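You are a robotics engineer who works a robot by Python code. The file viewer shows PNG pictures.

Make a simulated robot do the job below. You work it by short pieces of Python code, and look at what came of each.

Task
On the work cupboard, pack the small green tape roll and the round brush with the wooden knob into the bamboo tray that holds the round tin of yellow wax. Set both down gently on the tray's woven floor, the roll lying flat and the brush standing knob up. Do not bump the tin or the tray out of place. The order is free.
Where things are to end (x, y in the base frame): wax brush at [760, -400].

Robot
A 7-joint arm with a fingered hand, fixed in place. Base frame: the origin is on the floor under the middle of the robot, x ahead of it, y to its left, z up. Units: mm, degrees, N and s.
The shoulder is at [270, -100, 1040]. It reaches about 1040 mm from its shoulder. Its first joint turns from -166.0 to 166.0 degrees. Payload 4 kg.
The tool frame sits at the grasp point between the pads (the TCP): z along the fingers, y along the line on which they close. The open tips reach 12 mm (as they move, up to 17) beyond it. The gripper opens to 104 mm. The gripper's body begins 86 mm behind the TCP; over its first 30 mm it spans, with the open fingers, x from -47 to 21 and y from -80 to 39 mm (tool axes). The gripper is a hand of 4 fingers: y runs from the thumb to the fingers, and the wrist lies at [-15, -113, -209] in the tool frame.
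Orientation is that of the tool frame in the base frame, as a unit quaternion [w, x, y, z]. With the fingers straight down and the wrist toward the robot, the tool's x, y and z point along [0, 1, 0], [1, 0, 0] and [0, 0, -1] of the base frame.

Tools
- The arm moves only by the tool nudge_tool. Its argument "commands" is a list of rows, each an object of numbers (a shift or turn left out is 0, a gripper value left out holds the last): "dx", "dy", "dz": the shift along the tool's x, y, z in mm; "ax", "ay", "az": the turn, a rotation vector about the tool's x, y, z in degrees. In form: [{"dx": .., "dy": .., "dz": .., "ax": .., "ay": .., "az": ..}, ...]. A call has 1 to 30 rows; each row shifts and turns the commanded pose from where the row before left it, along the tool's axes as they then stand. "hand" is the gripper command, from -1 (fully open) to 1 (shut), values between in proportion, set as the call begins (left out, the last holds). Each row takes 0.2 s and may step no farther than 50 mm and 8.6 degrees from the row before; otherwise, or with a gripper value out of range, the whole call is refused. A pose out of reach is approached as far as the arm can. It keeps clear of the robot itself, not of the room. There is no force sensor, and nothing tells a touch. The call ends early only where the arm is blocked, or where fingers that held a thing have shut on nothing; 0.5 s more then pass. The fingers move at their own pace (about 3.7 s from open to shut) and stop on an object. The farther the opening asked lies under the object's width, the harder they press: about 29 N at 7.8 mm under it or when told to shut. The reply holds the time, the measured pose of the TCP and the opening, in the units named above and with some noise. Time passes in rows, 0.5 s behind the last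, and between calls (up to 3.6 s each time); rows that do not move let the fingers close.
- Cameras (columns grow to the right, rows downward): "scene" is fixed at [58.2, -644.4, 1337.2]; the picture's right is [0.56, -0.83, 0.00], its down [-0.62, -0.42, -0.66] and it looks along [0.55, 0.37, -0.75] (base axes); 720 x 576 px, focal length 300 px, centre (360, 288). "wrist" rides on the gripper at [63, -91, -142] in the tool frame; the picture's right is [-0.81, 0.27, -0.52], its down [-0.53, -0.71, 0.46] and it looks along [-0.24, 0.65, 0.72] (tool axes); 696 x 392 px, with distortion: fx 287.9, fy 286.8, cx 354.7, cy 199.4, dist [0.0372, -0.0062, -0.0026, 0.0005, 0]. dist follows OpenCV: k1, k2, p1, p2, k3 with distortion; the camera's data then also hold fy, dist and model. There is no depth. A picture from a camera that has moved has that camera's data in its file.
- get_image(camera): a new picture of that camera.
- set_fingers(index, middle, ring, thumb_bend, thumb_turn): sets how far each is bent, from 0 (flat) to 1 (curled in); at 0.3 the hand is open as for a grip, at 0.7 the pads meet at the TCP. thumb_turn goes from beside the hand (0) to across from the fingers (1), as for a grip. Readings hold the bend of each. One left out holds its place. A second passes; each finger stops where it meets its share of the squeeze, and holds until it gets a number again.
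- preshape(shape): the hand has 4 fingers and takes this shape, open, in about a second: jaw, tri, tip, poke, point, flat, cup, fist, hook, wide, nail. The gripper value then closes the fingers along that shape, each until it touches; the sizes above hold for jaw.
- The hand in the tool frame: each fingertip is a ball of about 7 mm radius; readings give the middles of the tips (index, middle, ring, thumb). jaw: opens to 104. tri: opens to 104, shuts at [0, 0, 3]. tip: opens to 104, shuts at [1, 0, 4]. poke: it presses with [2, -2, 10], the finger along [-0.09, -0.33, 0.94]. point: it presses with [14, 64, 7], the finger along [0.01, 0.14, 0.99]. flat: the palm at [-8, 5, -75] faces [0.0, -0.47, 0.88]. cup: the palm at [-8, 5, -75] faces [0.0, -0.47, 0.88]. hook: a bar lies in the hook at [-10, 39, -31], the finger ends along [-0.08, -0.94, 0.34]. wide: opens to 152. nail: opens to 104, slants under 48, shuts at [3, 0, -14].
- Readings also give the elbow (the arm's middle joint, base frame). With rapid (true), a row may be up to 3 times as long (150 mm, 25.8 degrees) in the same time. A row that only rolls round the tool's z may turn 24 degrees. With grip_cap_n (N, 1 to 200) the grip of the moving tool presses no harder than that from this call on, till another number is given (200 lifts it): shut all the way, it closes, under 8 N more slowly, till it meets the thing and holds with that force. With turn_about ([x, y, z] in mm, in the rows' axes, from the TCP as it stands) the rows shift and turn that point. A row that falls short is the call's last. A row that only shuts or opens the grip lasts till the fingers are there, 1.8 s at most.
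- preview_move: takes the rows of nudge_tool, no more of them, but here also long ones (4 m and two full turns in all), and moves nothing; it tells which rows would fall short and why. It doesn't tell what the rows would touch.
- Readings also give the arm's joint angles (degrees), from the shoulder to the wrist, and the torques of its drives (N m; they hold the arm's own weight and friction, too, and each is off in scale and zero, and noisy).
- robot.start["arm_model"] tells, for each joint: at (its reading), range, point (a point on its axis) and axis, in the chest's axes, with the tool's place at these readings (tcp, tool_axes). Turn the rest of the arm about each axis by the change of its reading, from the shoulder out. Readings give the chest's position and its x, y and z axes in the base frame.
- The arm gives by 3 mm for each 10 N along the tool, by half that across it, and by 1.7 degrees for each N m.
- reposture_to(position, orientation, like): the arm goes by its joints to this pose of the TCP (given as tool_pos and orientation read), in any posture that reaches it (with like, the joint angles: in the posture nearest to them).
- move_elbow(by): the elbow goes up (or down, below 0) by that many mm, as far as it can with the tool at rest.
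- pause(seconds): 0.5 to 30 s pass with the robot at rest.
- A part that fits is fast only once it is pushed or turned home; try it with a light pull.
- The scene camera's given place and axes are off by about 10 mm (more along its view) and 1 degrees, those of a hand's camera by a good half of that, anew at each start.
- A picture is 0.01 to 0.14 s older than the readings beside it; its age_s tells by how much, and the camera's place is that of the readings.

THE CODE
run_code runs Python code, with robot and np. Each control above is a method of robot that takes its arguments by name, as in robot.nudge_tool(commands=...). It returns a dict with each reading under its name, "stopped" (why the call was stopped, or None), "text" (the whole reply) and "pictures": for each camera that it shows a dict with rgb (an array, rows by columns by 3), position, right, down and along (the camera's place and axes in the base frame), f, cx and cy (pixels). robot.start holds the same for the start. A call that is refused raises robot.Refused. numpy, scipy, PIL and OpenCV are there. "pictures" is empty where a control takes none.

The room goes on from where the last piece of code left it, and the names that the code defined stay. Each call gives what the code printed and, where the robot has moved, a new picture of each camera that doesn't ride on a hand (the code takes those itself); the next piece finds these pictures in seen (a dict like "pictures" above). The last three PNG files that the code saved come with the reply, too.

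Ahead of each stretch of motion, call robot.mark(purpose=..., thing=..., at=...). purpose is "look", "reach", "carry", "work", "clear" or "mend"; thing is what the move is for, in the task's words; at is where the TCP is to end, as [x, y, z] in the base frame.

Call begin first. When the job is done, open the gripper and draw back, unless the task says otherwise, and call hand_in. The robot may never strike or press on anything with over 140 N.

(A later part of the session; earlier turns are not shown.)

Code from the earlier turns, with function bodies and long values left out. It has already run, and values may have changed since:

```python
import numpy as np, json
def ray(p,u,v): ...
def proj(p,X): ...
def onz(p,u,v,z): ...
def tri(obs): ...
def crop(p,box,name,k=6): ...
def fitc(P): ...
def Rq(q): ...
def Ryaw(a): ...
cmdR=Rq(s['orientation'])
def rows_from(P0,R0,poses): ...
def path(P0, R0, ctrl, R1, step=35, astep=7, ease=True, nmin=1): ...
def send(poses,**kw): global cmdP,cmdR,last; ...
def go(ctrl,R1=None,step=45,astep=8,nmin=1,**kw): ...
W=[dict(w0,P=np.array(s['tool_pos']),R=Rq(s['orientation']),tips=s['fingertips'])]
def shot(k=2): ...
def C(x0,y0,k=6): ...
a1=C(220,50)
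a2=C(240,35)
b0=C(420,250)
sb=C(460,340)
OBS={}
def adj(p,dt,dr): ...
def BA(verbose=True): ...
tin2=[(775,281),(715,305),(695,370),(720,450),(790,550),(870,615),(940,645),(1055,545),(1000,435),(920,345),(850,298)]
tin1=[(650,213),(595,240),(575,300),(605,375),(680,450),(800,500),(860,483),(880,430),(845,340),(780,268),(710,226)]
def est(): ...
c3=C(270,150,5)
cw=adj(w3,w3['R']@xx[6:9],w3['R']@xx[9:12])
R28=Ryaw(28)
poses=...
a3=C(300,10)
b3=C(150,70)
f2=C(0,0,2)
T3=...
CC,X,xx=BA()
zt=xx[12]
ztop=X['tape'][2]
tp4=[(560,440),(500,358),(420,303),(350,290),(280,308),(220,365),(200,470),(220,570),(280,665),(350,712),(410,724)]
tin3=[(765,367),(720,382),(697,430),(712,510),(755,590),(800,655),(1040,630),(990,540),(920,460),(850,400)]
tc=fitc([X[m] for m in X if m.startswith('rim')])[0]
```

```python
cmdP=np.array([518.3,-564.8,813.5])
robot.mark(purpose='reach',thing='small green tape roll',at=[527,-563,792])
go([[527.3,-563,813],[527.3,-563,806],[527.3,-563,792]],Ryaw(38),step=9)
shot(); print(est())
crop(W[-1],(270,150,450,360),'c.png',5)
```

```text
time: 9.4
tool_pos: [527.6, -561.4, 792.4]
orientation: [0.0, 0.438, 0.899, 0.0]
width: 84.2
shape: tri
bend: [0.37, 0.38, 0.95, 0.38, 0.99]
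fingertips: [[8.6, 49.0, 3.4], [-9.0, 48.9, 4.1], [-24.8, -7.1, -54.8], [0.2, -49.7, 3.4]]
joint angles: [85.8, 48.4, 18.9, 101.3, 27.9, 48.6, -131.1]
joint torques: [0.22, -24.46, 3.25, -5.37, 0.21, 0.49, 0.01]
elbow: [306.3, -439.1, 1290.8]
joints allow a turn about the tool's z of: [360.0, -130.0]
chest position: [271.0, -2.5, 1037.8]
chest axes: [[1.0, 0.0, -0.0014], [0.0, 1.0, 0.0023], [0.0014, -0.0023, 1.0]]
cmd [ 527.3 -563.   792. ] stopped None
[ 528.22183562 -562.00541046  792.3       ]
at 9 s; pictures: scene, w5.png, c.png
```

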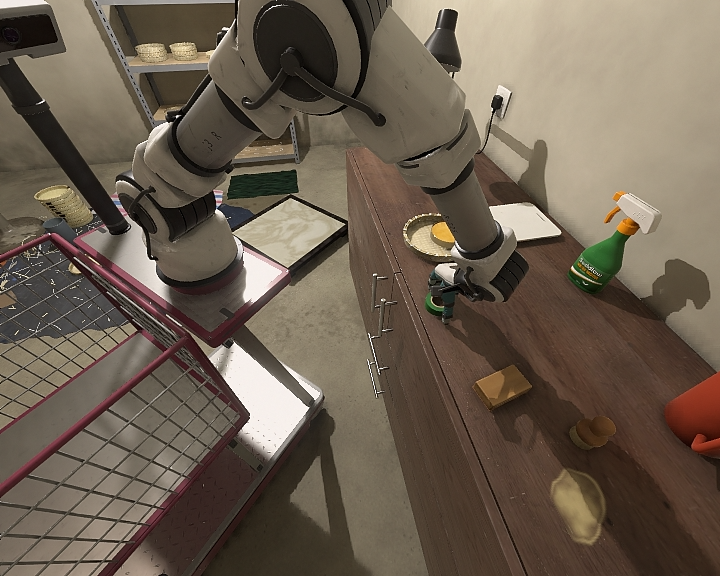

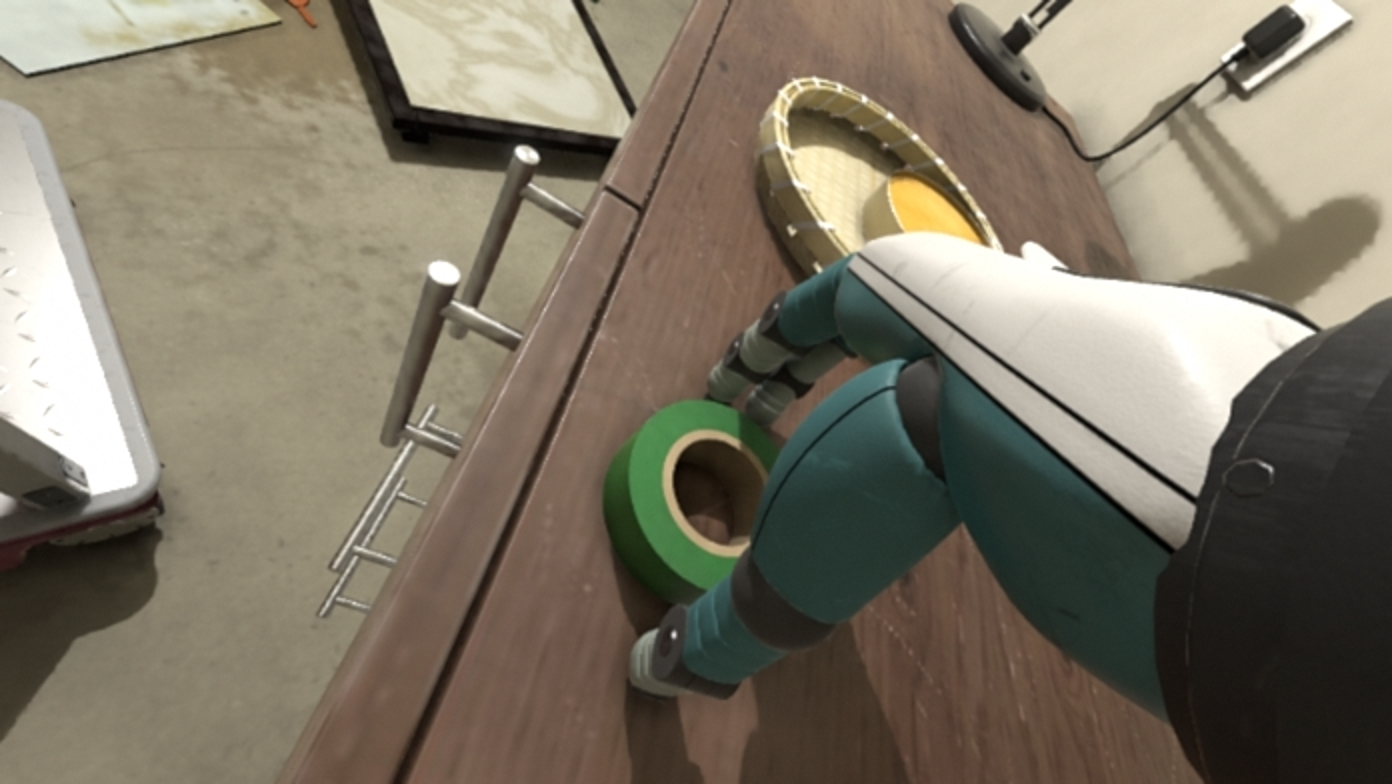

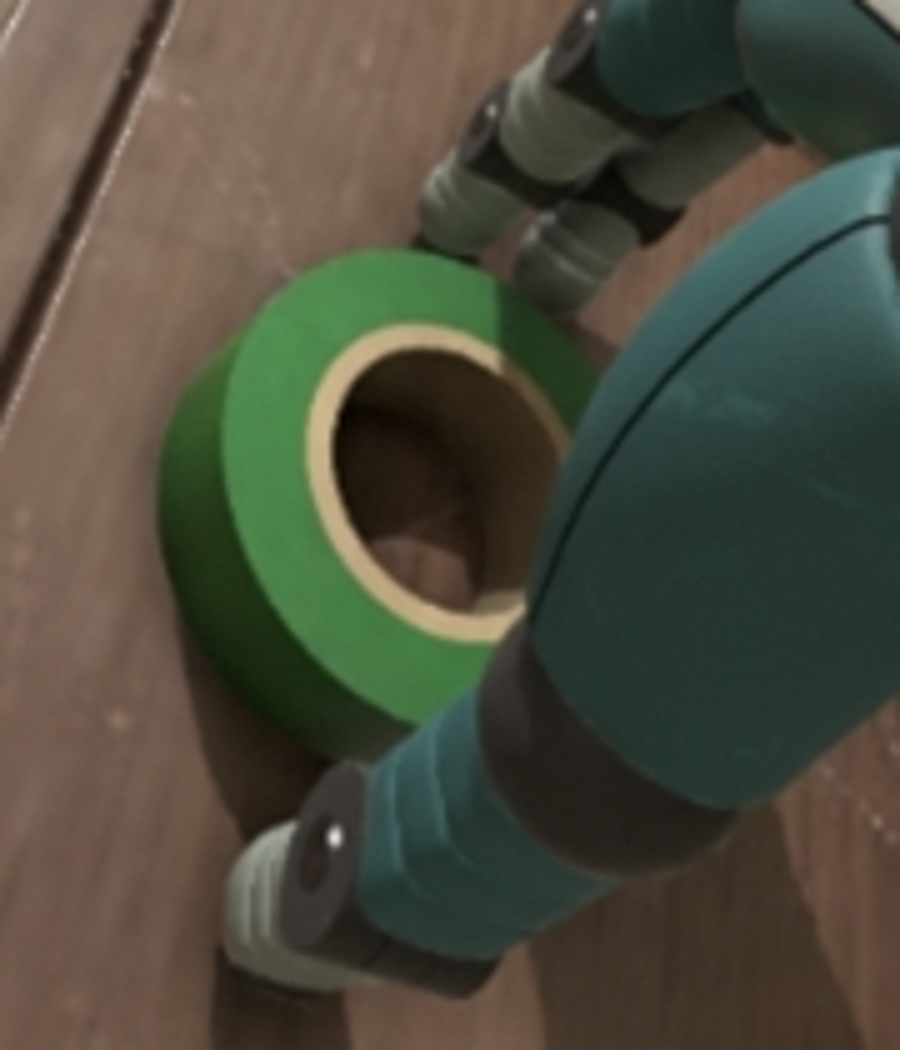

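```python
def cal(w): return adj(w,w['R']@xx[6:9],w['R']@xx[9:12])
def hold(n=1,**kw): return send([(cmdP,cmdR)]*n,**kw)
r=robot.nudge_tool(commands=[{}],hand=1,grip_cap_n=10); last=r; print(r['text'])
shot(); print(est())
crop(W[-1],(270,150,450,360),'c.png',5)
```

```text
time: 11.5
tool_pos: [527.5, -561.3, 792.2]
orientation: [-0.001, 0.438, 0.899, 0.0]
width: 54.7
shape: tri
bend: [0.48, 0.49, 0.99, 0.49, 1.0]
fingertips: [[9.2, 34.7, 3.9], [-9.2, 33.4, 5.2], [-25.1, -5.7, -61.2], [0.0, -35.0, 2.4]]
joint angles: [85.7, 48.4, 18.9, 101.3, 27.9, 48.6, -131.1]
joint torques: [-0.6, -25.42, 2.93, -5.48, 0.36, 0.4, 0.06]
elbow: [306.3, -439.1, 1290.8]
joints allow a turn about the tool's z of: [360.0, -130.0]
chest position: [271.1, -2.5, 1037.8]
chest axes: [[1.0, 0.0, -0.0014], [0.0, 1.0, 0.0023], [0.0014, -0.0023, 1.0]]
[ 527.99409707 -561.84317521  792.05401102]
at 11 s; pictures: scene, w6.png, c.png
```

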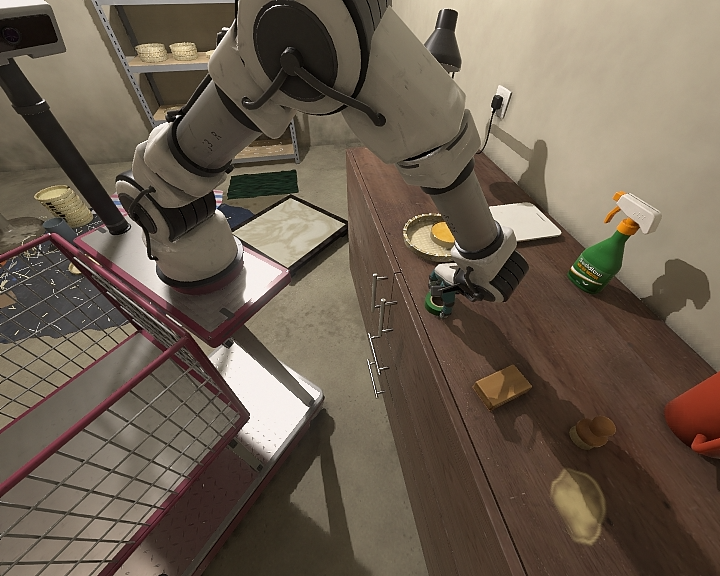

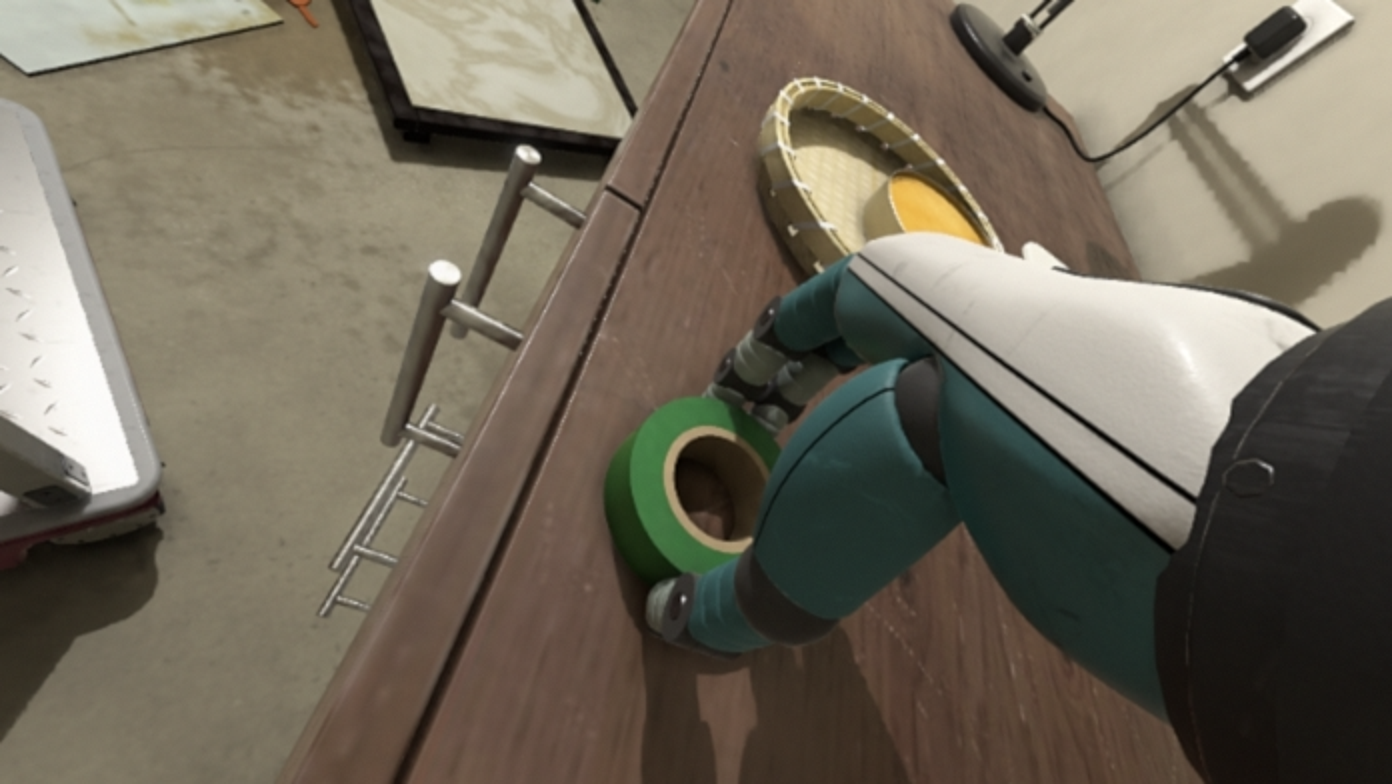

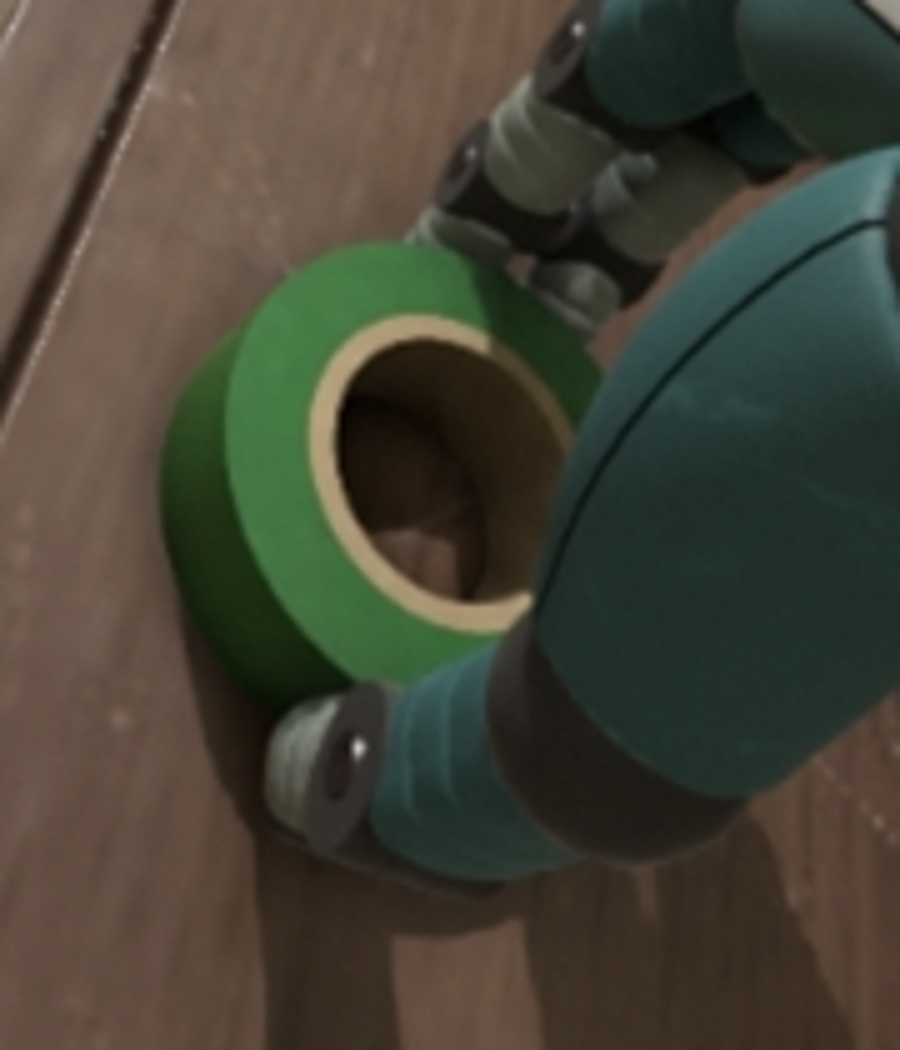

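```python
robot.mark(purpose='carry',thing='small green tape roll',at=[697,-442,795])
cmdP=np.array([527.8,-562.2,792.1])
go([[527.8,-562.2,900],[690,-447,895],[697,-442,832]],Ryaw(65),step=32)
shot(); print(est())
crop(W[-1],(240,100,480,392),'c.png',4)
```

```text
time: 14.2
tool_pos: [695.1, -439.4, 835.3]
orientation: [0.001, 0.217, 0.976, -0.002]
width: 54.4
shape: tri
bend: [0.48, 0.49, 1.0, 0.49, 1.0]
fingertips: [[9.2, 34.7, 3.9], [-9.2, 33.4, 5.2], [-24.9, -4.5, -65.4], [0.0, -35.0, 2.4]]
joint angles: [66.5, 47.3, 25.2, 96.8, 19.5, 54.6, -125.1]
joint torques: [0.2, -25.72, 4.42, -5.83, 0.62, 0.38, -0.02]
elbow: [424.5, -402.6, 1298.3]
joints allow a turn about the tool's z of: [360.0, -120.0]
chest position: [271.3, -2.3, 1037.8]
chest axes: [[1.0, 0.0001, -0.0017], [0.0, 1.0, 0.0021], [0.0017, -0.0021, 1.0]]
cmd [ 697. -442.  832.] stopped None
[ 695.05779857 -440.25740794  833.93106825]
at 14 s; pictures: scene, w7.png, c.png
```

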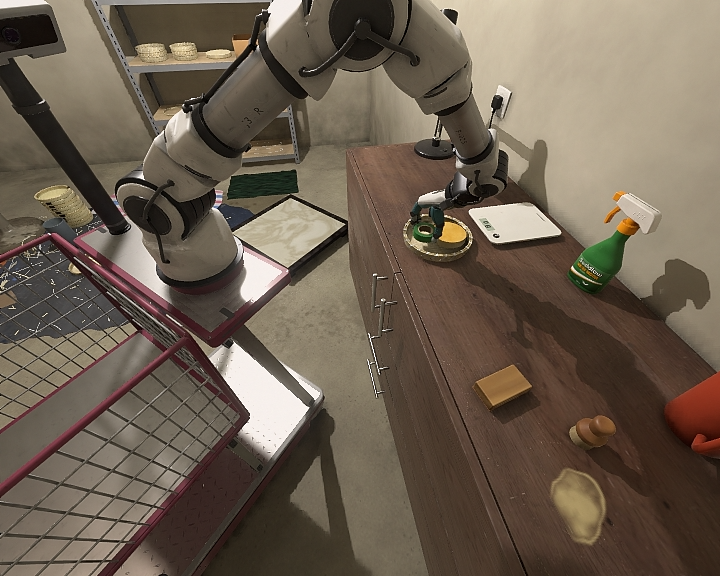

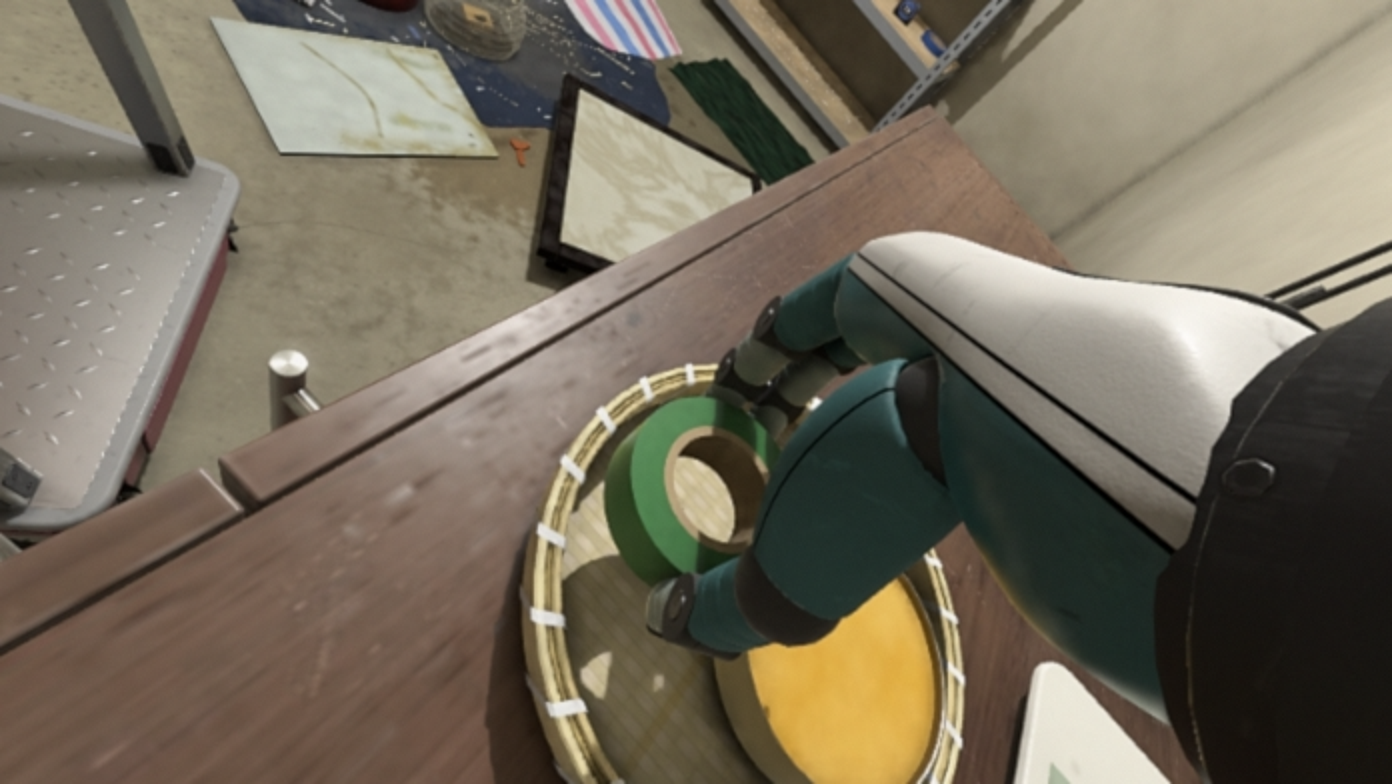

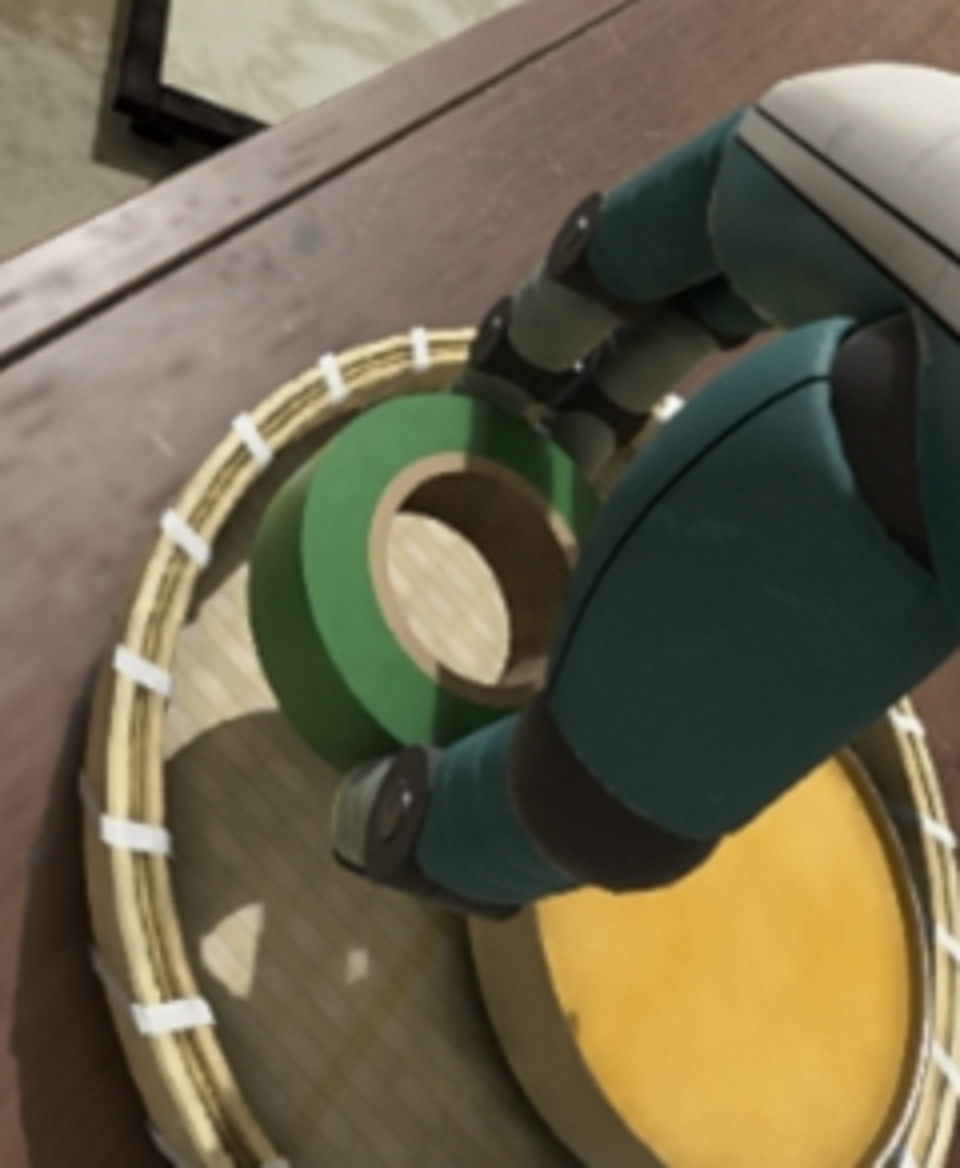

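```python
c7=C(240,100,4); cw=cal(W[7])
rims=[m for m in X if m.startswith('rim')]
for t in [(173,1016),(135,836),(142,671),(186,538),(253,438),(333,375),(421,347)]:
    d=proj(cw,np.array([X[m] for m in rims]))-c7(*t); j=np.argmin(np.linalg.norm(d,axis=1)); print(rims[j],d[j].round(1)); OBS[rims[j]][7]=c7(*t)
for m,uv in dict(T_knot=c7(308,240),T_sp1=c7(162,444),h1=f2(288,363)).items():
    print(m,(proj(cw,X[m])[0]-uv).round(1)); OBS[m][7]=uv
OBS['h1'][5]=f2(527,155);OBS['h2'][5]=f2(443,274)
CC,X,xx=BA()
zt=xx[12]; zr=xx[13]
print('inner rim',fitc([onz(CC[7],*c7(u,v),zr) for u,v in [(213,1012),(170,840),(170,683),(207,556),(268,457),(342,395),(285,1165),(893,715),(922,822),(936,930),(934,1050)]]))
tin7=[(845,750),(890,830),(920,930),(925,1040),(905,1120),(875,1165),(535,905),(555,1010),(600,1100),(660,1163)]
for z in (799,802,805): print('tin',z,fitc([onz(CC[2],*a2(u,v),z) for u,v in tin2]),fitc([onz(CC[7],*c7(u,v),z) for u,v in tin7]))
for z in (zt,zt+2,zt+4): print('tinbot',z,fitc([onz(CC[2],*a2(u,v),z) for u,v in [(645,440),(660,510),(700,585),(760,645),(850,697)]]),fitc([onz(CC[1],*a1(u,v),z) for u,v in [(545,360),(565,420),(615,480),(690,530),(770,547),(825,530)]]),[onz(CC[7],*c7(u,v),z)[:2].round(1) for u,v in [(468,925),(482,1010),(520,1100),(560,1160)]])
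tp6=[(600,370),(540,302),(460,254),(390,241),(320,258),(255,315),(227,420),(240,520),(290,625),(350,680)]
w=W[6]; P6=w['position']-w['R']@np.array([62.6,-91,-142])
for z in (796,798,800):
    c=fitc([onz(cal(w),*c3(u,v),z) for u,v in tp6]); print(z,c,(w['R'].T@(np.r_[c[0],z]-P6)).round(1))
w=W[7]; print('tcp cam',w['position']-w['R']@np.array([62.6,-91,-142])+xx[14+42:14+45])
```

```text
rim0 [-0.3  3.5]
rim1 [0.5 2.4]
rim2 [0.7 1.4]
rim3 [0.1 0.9]
rim4 [-0.1  1. ]
rim5 [0.3 1.8]
rim6 [0.2 1.2]
T_knot [0.4 0.8]
T_sp1 [0.2 2.1]
h1 [0.5 1.4]
cost 21.87361216249581 scene [ 5.76 -2.5  -4.71 -0.29 -0.25 -0.47] wrist [ 0.2  -3.59 -1.38 -0.29 -0.64 -0.03] table,rim [778.4 803.7] [1.9 1.9]
[[ 0.1  -0.08  0.16 -0.02 -0.01 -0.01]
 [ 0.42 -0.11  0.4  -0.02  0.01  0.05]
 [-0.16  0.85 -0.11  0.02  0.01 -0.06]
 [-0.02  0.04  0.63  0.05 -0.09  0.09]
 [-0.04  0.17 -0.74  0.02  0.01 -0.04]
 [-0.42 -0.44 -0.67 -0.05  0.04  0.01]
 [-0.    0.    0.    0.    0.    0.  ]
 [ 0.03 -0.34  0.35 -0.02 -0.01 -0.01]]
T_knot [ 697.9 -333.3  778.3]
T_sp1 [ 664.5 -394.5  778.4]
T_sp2 [ 595.  -463.7  778.3]
T_sp3 [ 567.5 -494.9  778.4]
T_sp4 [ 531.8 -496.4  778.4]
gapi [ 579.1 -437.1  776.4]
gapo [ 566.4 -424.5  776. ]
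h1 [ 571.8 -363.9  731.6]
h2 [ 506.4 -429.8  730.9]
tape [ 542.8 -544.6  799.1]
button [ 837.6 -598.8  796.4]
T_stain [ 335.5 -871.5  778.4]
T_speck [ 352.9 -828.8  778.3]
rim (array([ 745.1, -459.1]), np.float64(91.5), np.float64(0.2))
inner rim (array([ 745.3, -458.7]), np.float64(87.0), np.float64(0.37))
tin 799 (array([ 778.7, -480.7]), np.float64(49.4), np.float64(0.84)) (array([ 776.9, -482.1]), np.float64(50.5), np.float64(0.36))
tin 802 (array([ 773.5, -481. ]), np.float64(48.7), np.float64(0.82)) (array([ 773.9, -482.4]), np.float64(49.6), np.float64(0.35))
tin 805 (array([ 768.2, -481.4]), np.float64(47.9), np.float64(0.81)) (array([ 770.8, -482.7]), np.float64(48.8), np.float64(0.35))
tinbot 778.3637362173515 (array([ 773.7, -481.8]), np.float64(46.5), np.float64(0.29)) (array([ 778., -483.]), np.float64(50.4), np.float64(0.37)) [array([ 726.1, -483.1]), array([ 727.6, -497.1]), array([ 733.9, -511.5]), array([ 741.1, -521.2])]
tinbot 780.3637362173515 (array([ 770.6, -482. ]), np.float64(46.1), np.float64(0.29)) (array([ 775.3, -482.9]), np.float64(50.1), np.float64(0.36)) [array([ 724.8, -483.3]), array([ 726.3, -497.1]), array([ 732.5, -511.4]), array([ 739.6, -520.9])]
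tinbot 782.3637362173515 (array([ 767.5, -482.2]), np.float64(45.7), np.float64(0.29)) (array([ 772.6, -482.7]), np.float64(49.8), np.float64(0.36)) [array([ 723.5, -483.4]), array([ 724.9, -497.2]), array([ 731.1, -511.3]), array([ 738.2, -520.7])]
796 (array([ 531.3, -560.5]), np.float64(31.7), np.float64(0.24)) [-0.2  3.4 -4.1]
798 (array([ 529.6, -560.6]), np.float64(31.3), np.float64(0.23)) [ 0.7  2.  -6.1]
800 (array([ 528. , -560.8]), np.float64(30.8), np.float64(0.23)) [ 1.6  0.6 -8.1]
tcp cam [ 695.04415281 -441.45573335  832.91661945]
at 14 s; pictures: none, as the robot has not moved
```

```python
robot.mark(purpose='carry',thing='small green tape roll',at=[700,-439.5,794])
cmdP=np.array([695.1,-441.2,833.2]); R65=cmdR
send([(np.array(p),R65) for p in [[698.3,-440.1,828],[700,-439.5,818],[700,-439.5,808],[700,-439.5,801.5],[700,-439.5,798],[700,-439.5,795.8],[700,-439.5,794]]])
shot(); print(est())
crop(W[-1],(240,100,480,392),'c.png',4)
crop(robot.get_image(camera='scene')['pictures']['scene'],(390,190,490,275),'a.png',10)
```

```text
time: 16.0
tool_pos: [701.1, -440.0, 795.0]
orientation: [0.0, 0.217, 0.976, 0.0]
width: 54.4
shape: tri
bend: [0.48, 0.49, 1.0, 0.49, 1.0]
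fingertips: [[9.2, 34.7, 3.9], [-9.2, 33.4, 5.2], [-25.3, -4.9, -66.3], [-0.6, -35.8, 3.1]]
joint angles: [65.7, 51.6, 24.8, 95.8, 18.9, 51.7, -126.2]
joint torques: [-0.62, -23.39, 3.42, -5.48, 0.23, -0.25, 0.03]
elbow: [430.6, -413.8, 1278.1]
joints allow a turn about the tool's z of: [360.0, -120.0]
chest position: [271.2, -2.2, 1037.8]
chest axes: [[1.0, 0.0, -0.0015], [0.0, 1.0, 0.002], [0.0015, -0.002, 1.0]]
cmd [ 700.  -439.5  794. ] stopped None
[ 701.38077141 -440.44915717  794.5       ]
at 16 s; pictures: scene, w8.png, c.png, a.png
```

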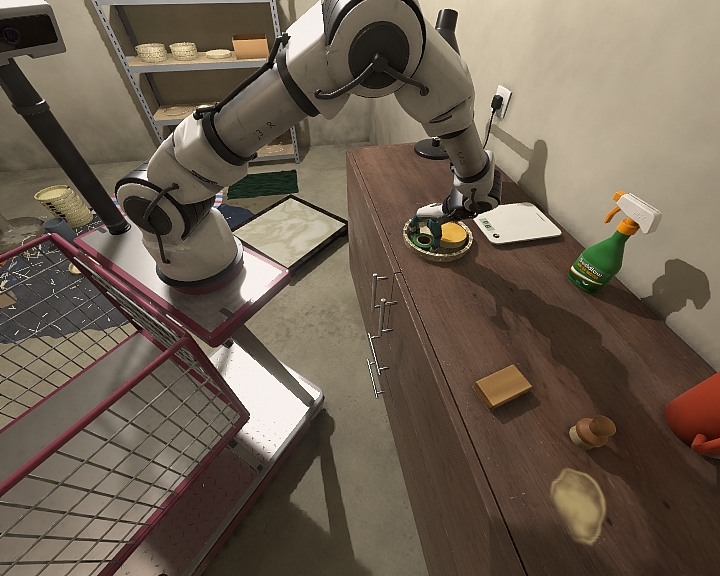

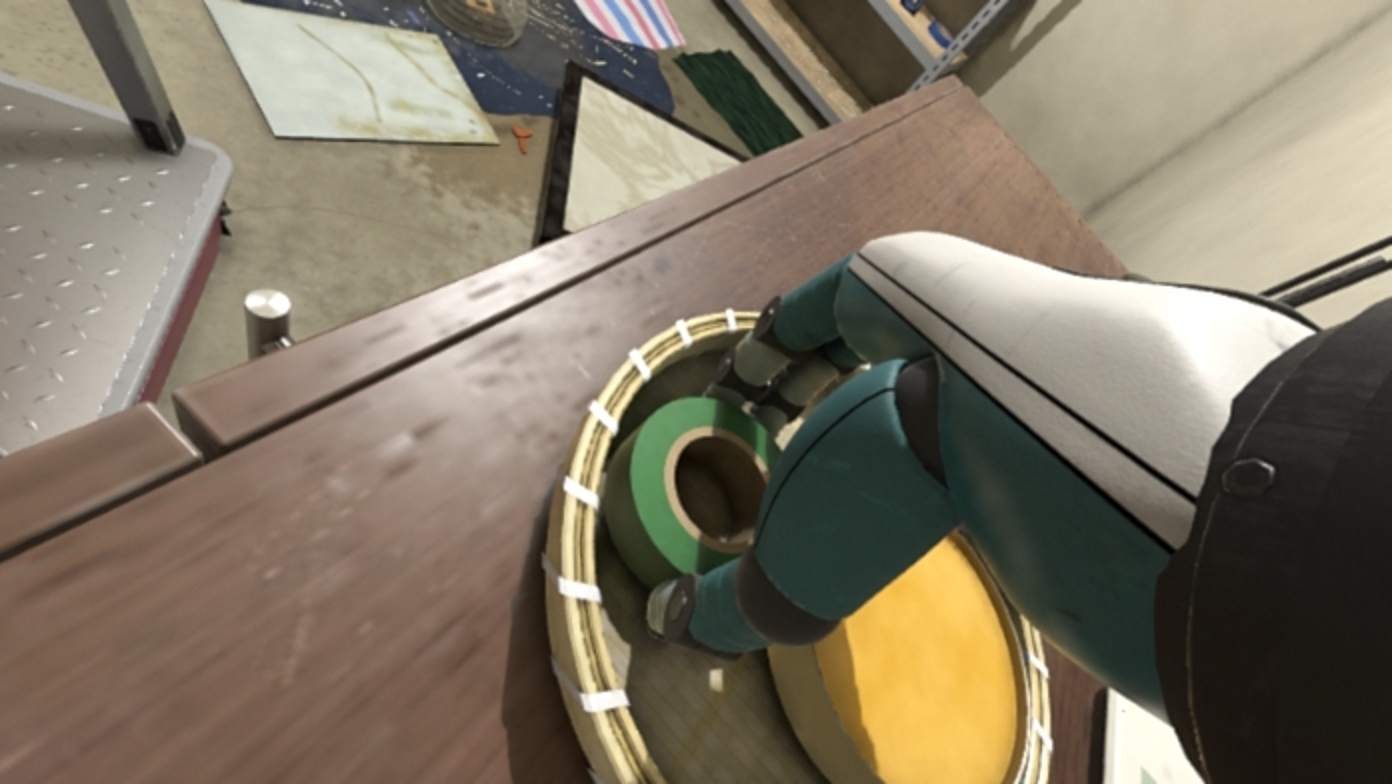

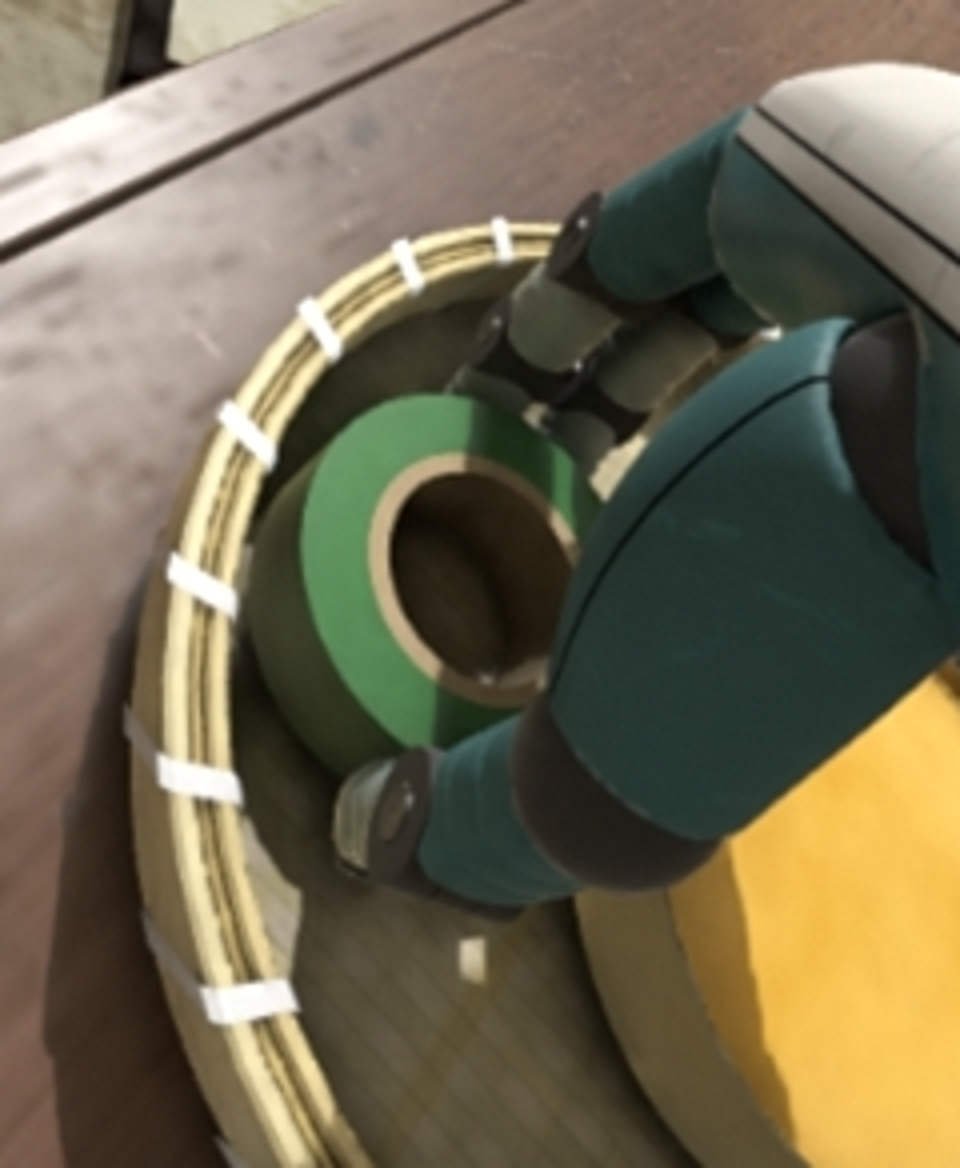

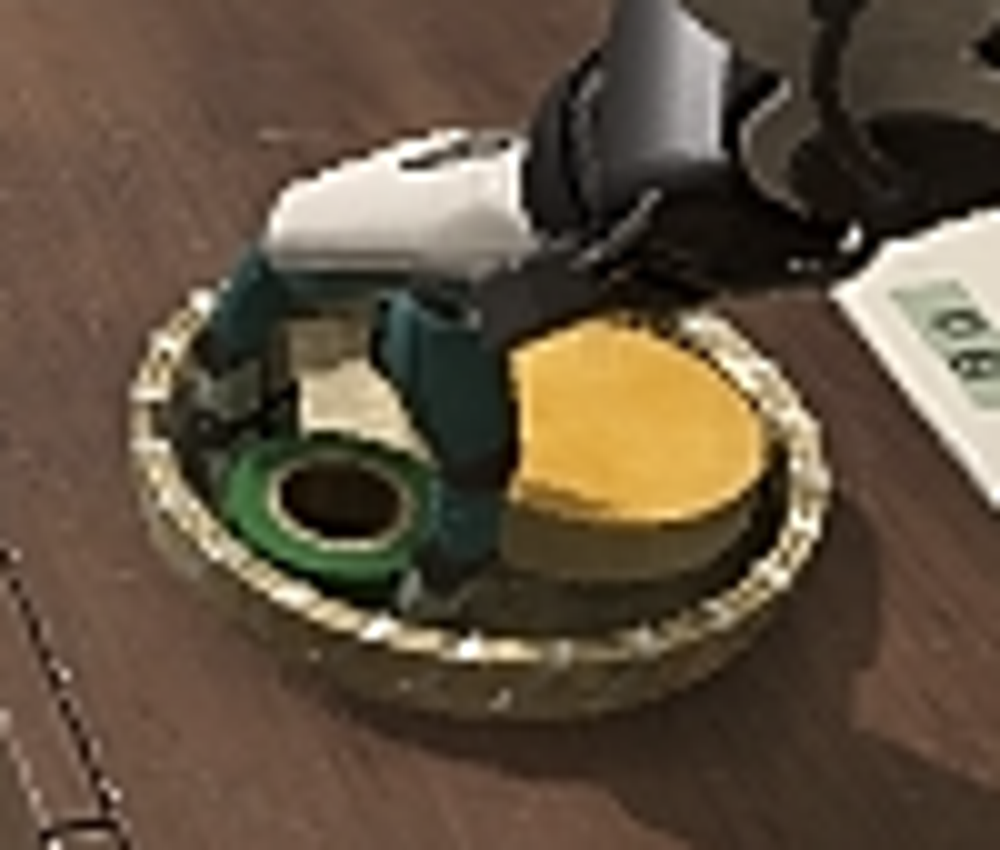

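```python
robot.mark(purpose='clear',thing='small green tape roll',at=[701,-440,860])
r=robot.nudge_tool(commands=[{}],hand=-0.33); last=r; print(r['text'])
shot()
print(tri([(CC['s'],*sb(792,553)),(CC[0],*b0(362,232))]))
print('base',fitc([onz(CC['s'],*sb(u,v),778.3) for u,v in [(662,532),(654,560),(665,592),(700,630),(735,651),(765,658)]]),fitc([onz(CC[0],*b0(u,v),778.3) for u,v in [(262,203),(254,232),(262,265),(285,292),(312,300)]]))
for z in (835,840,845,850,855,860): print(z,onz(CC['s'],*sb(856,516),z).round(1))
sn=robot.get_image(camera='scene')['pictures']['scene']
crop(sn,(460,340,660,490),'b.png',6)
```

```text
time: 17.3
tool_pos: [701.2, -440.4, 794.7]
orientation: [0.0, 0.217, 0.976, 0.001]
width: 70.8
shape: tri
bend: [0.42, 0.43, 0.96, 0.43, 0.99]
fingertips: [[9.0, 43.1, 4.0], [-9.0, 42.8, 2.4], [-24.7, -7.0, -56.4], [-0.1, -42.9, 3.3]]
joint angles: [65.7, 51.7, 24.8, 95.7, 19.0, 51.7, -126.2]
joint torques: [-0.46, -24.25, 4.22, -4.68, 0.33, 0.27, -0.04]
elbow: [432.4, -418.4, 1275.0]
joints allow a turn about the tool's z of: [360.0, -120.0]
chest position: [271.2, -2.3, 1037.8]
chest axes: [[1.0, 0.0, -0.0015], [0.0, 1.0, 0.0021], [0.0015, -0.0021, 1.0]]
(array([ 400.31814418, -885.98503779,  806.58393173]), [0.4, 0.4])
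base (array([ 399.6, -884.5]), np.float64(19.0), np.float64(0.37)) (array([ 397.7, -881.5]), np.float64(18.5), np.float64(0.32))
835 [ 402.1 -886.   835. ]
840 [ 398.7 -883.6  840. ]
845 [ 395.3 -881.2  845. ]
850 [ 391.9 -878.8  850. ]
855 [ 388.5 -876.4  855. ]
860 [ 385.1 -874.   860. ]
at 17 s; pictures: scene, w9.png, b.png
```

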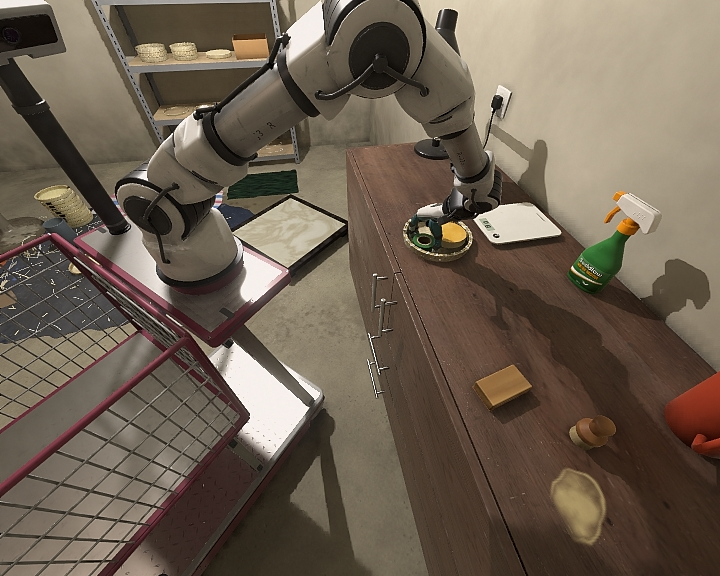

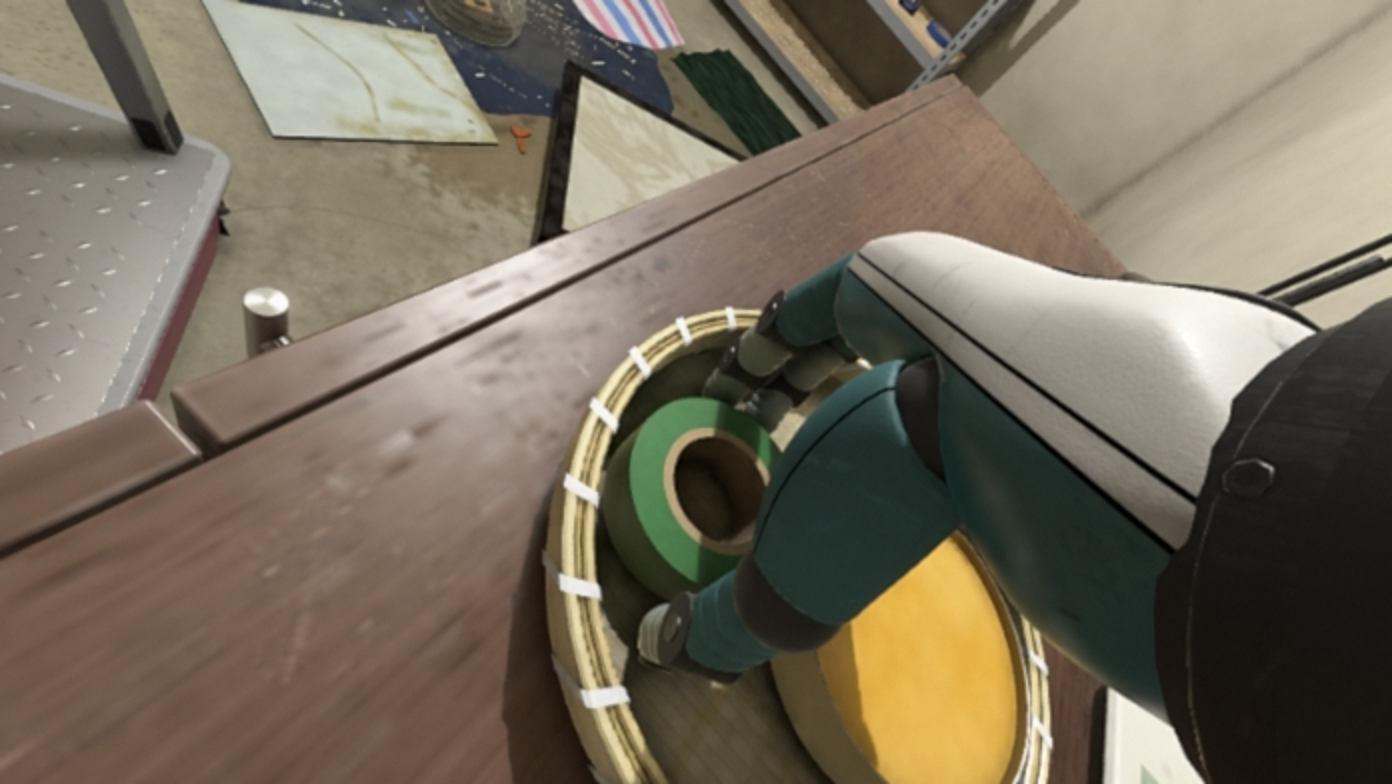

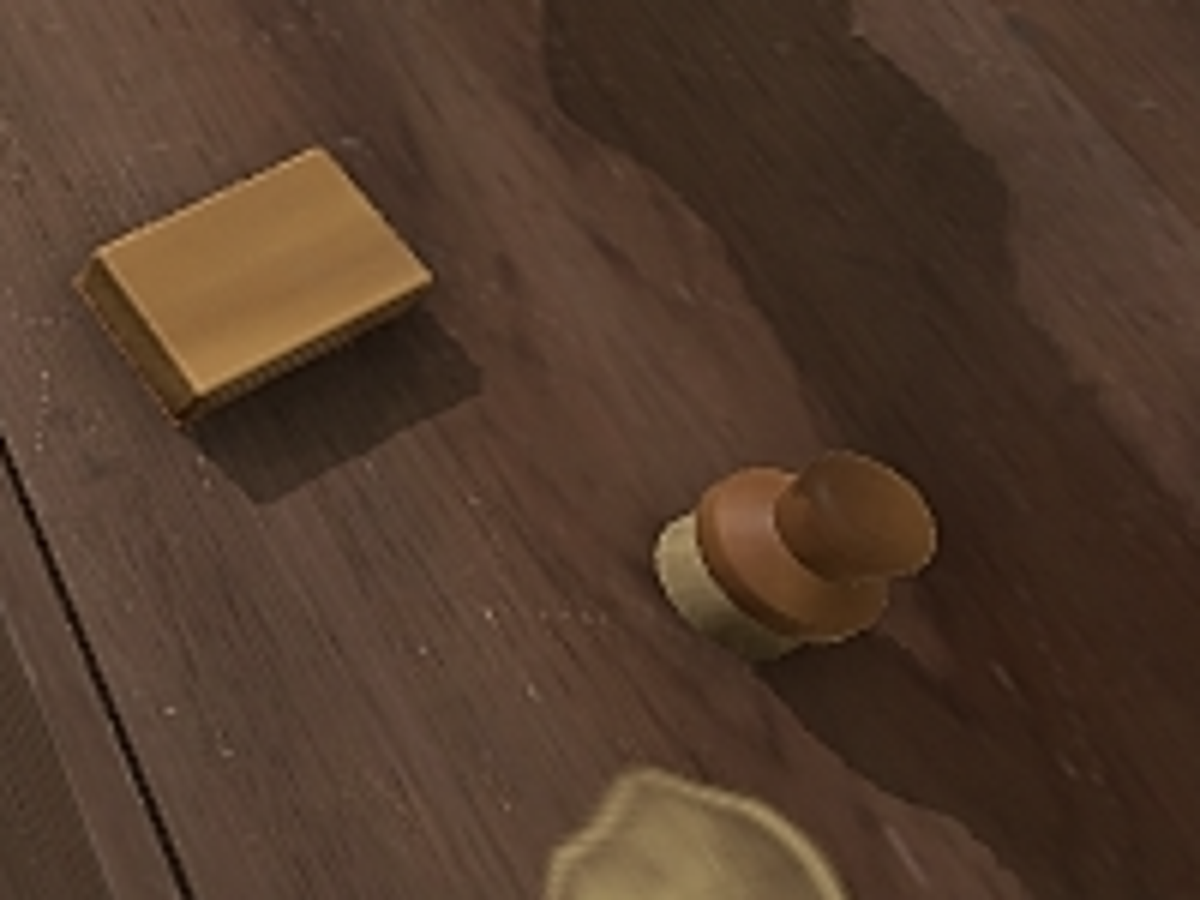

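```python
cmdP=np.array([701.2,-440.6,794.2])
robot.mark(purpose='reach',thing='round brush with the wooden knob',at=[400,-885,838])
ps=path(cmdP,cmdR,[[701.2,-440.6,900],[701.2,-440.6,950],[415,-865,965],[400,-885,878]],Ryaw(10),step=46)
print([np.round(p[0],1).tolist() for p in ps[:4]],len(ps))
pv=robot.preview_move(commands=rows_from(cmdP,cmdR,ps))['text']; print(pv)
if pv.startswith('every row'):
    send(ps); shot(); print(est()); crop(W[-1],(270,150,450,360),'c.png',5)
    crop(robot.get_image(camera='scene')['pictures']['scene'],(380,180,580,330),'a.png',6)
```

```text
[[701.1, -440.7, 811.5], [700.0, -442.4, 835.0], [694.7, -450.2, 862.2], [682.0, -469.0, 886.7]] 18
would fall short: row 17, 18 (row 17: the arm is stretched; short by 24.0 mm and 2.0 degrees; no clear posture reaches the last pose from here; it does with the tool turned by [-30.0, -5.0, 0.0] degrees about the base axes)
fingertips at the last pose, as now bent (base frame): [[441.0, -868.0, 873.0], [444.0, -886.0, 874.0], [397.0, -910.0, 933.0], [358.0, -892.0, 874.0]]
at 17 s; pictures: scene
```

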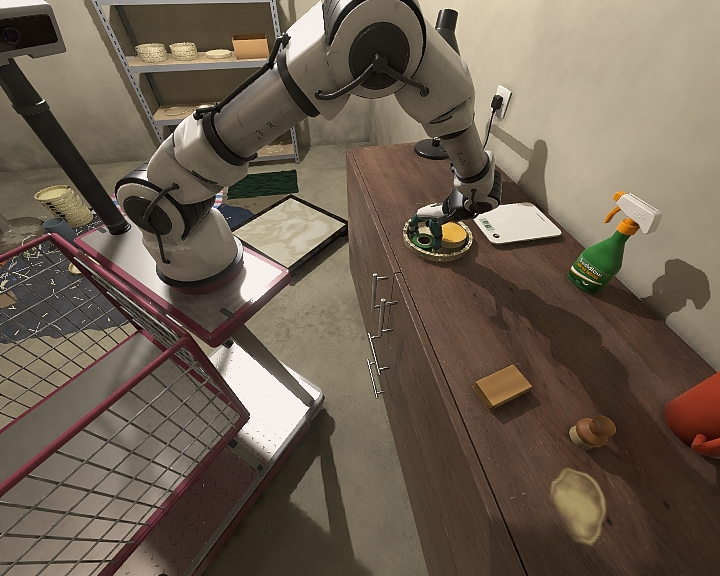

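```python
for yaw in (-15,-30,-45,-60):
    ps=path(cmdP,cmdR,[[701.2,-440.6,900],[701.2,-440.6,950],[415,-865,965],[400,-885,878]],Ryaw(yaw),step=46)
    ps+=[(np.array([400,-885,835.]),Ryaw(yaw)),(np.array([405,-915,835.]),Ryaw(yaw)),(np.array([400,-885,920.]),Ryaw(yaw)),(np.array([757,-403,900.]),Ryaw(yaw+45)),(np.array([757,-403,837.]),Ryaw(yaw+45))]
    print(yaw,len(ps),robot.preview_move(commands=rows_from(cmdP,cmdR,ps))['text'].split('\n')[0])
crop(sn,(540,320,720,540),'b.png',5)
for z in (778,820,860,900): print(z,onz(CC['s'],667,412,z).round(),onz(CC['s'],692,447,z).round(),onz(CC['s'],719,455,z).round())
crop(W[1],(500,330,640,392),'a.png',6)
```

```text
-15 23 every row is in reach
-30 23 every row is in reach
-45 26 every row is in reach
-60 29 every row is in reach
778 [  533. -1009.   778.] [  486. -1044.   778.] [  496. -1081.   778.]
820 [ 497. -982.  820.] [  454. -1014.   820.] [  464. -1048.   820.]
860 [ 463. -956.  860.] [ 424. -985.  860.] [  432. -1017.   860.]
900 [ 430. -930.  900.] [ 393. -957.  900.] [ 401. -985.  900.]
at 17 s; pictures: scene, b.png, a.png
```

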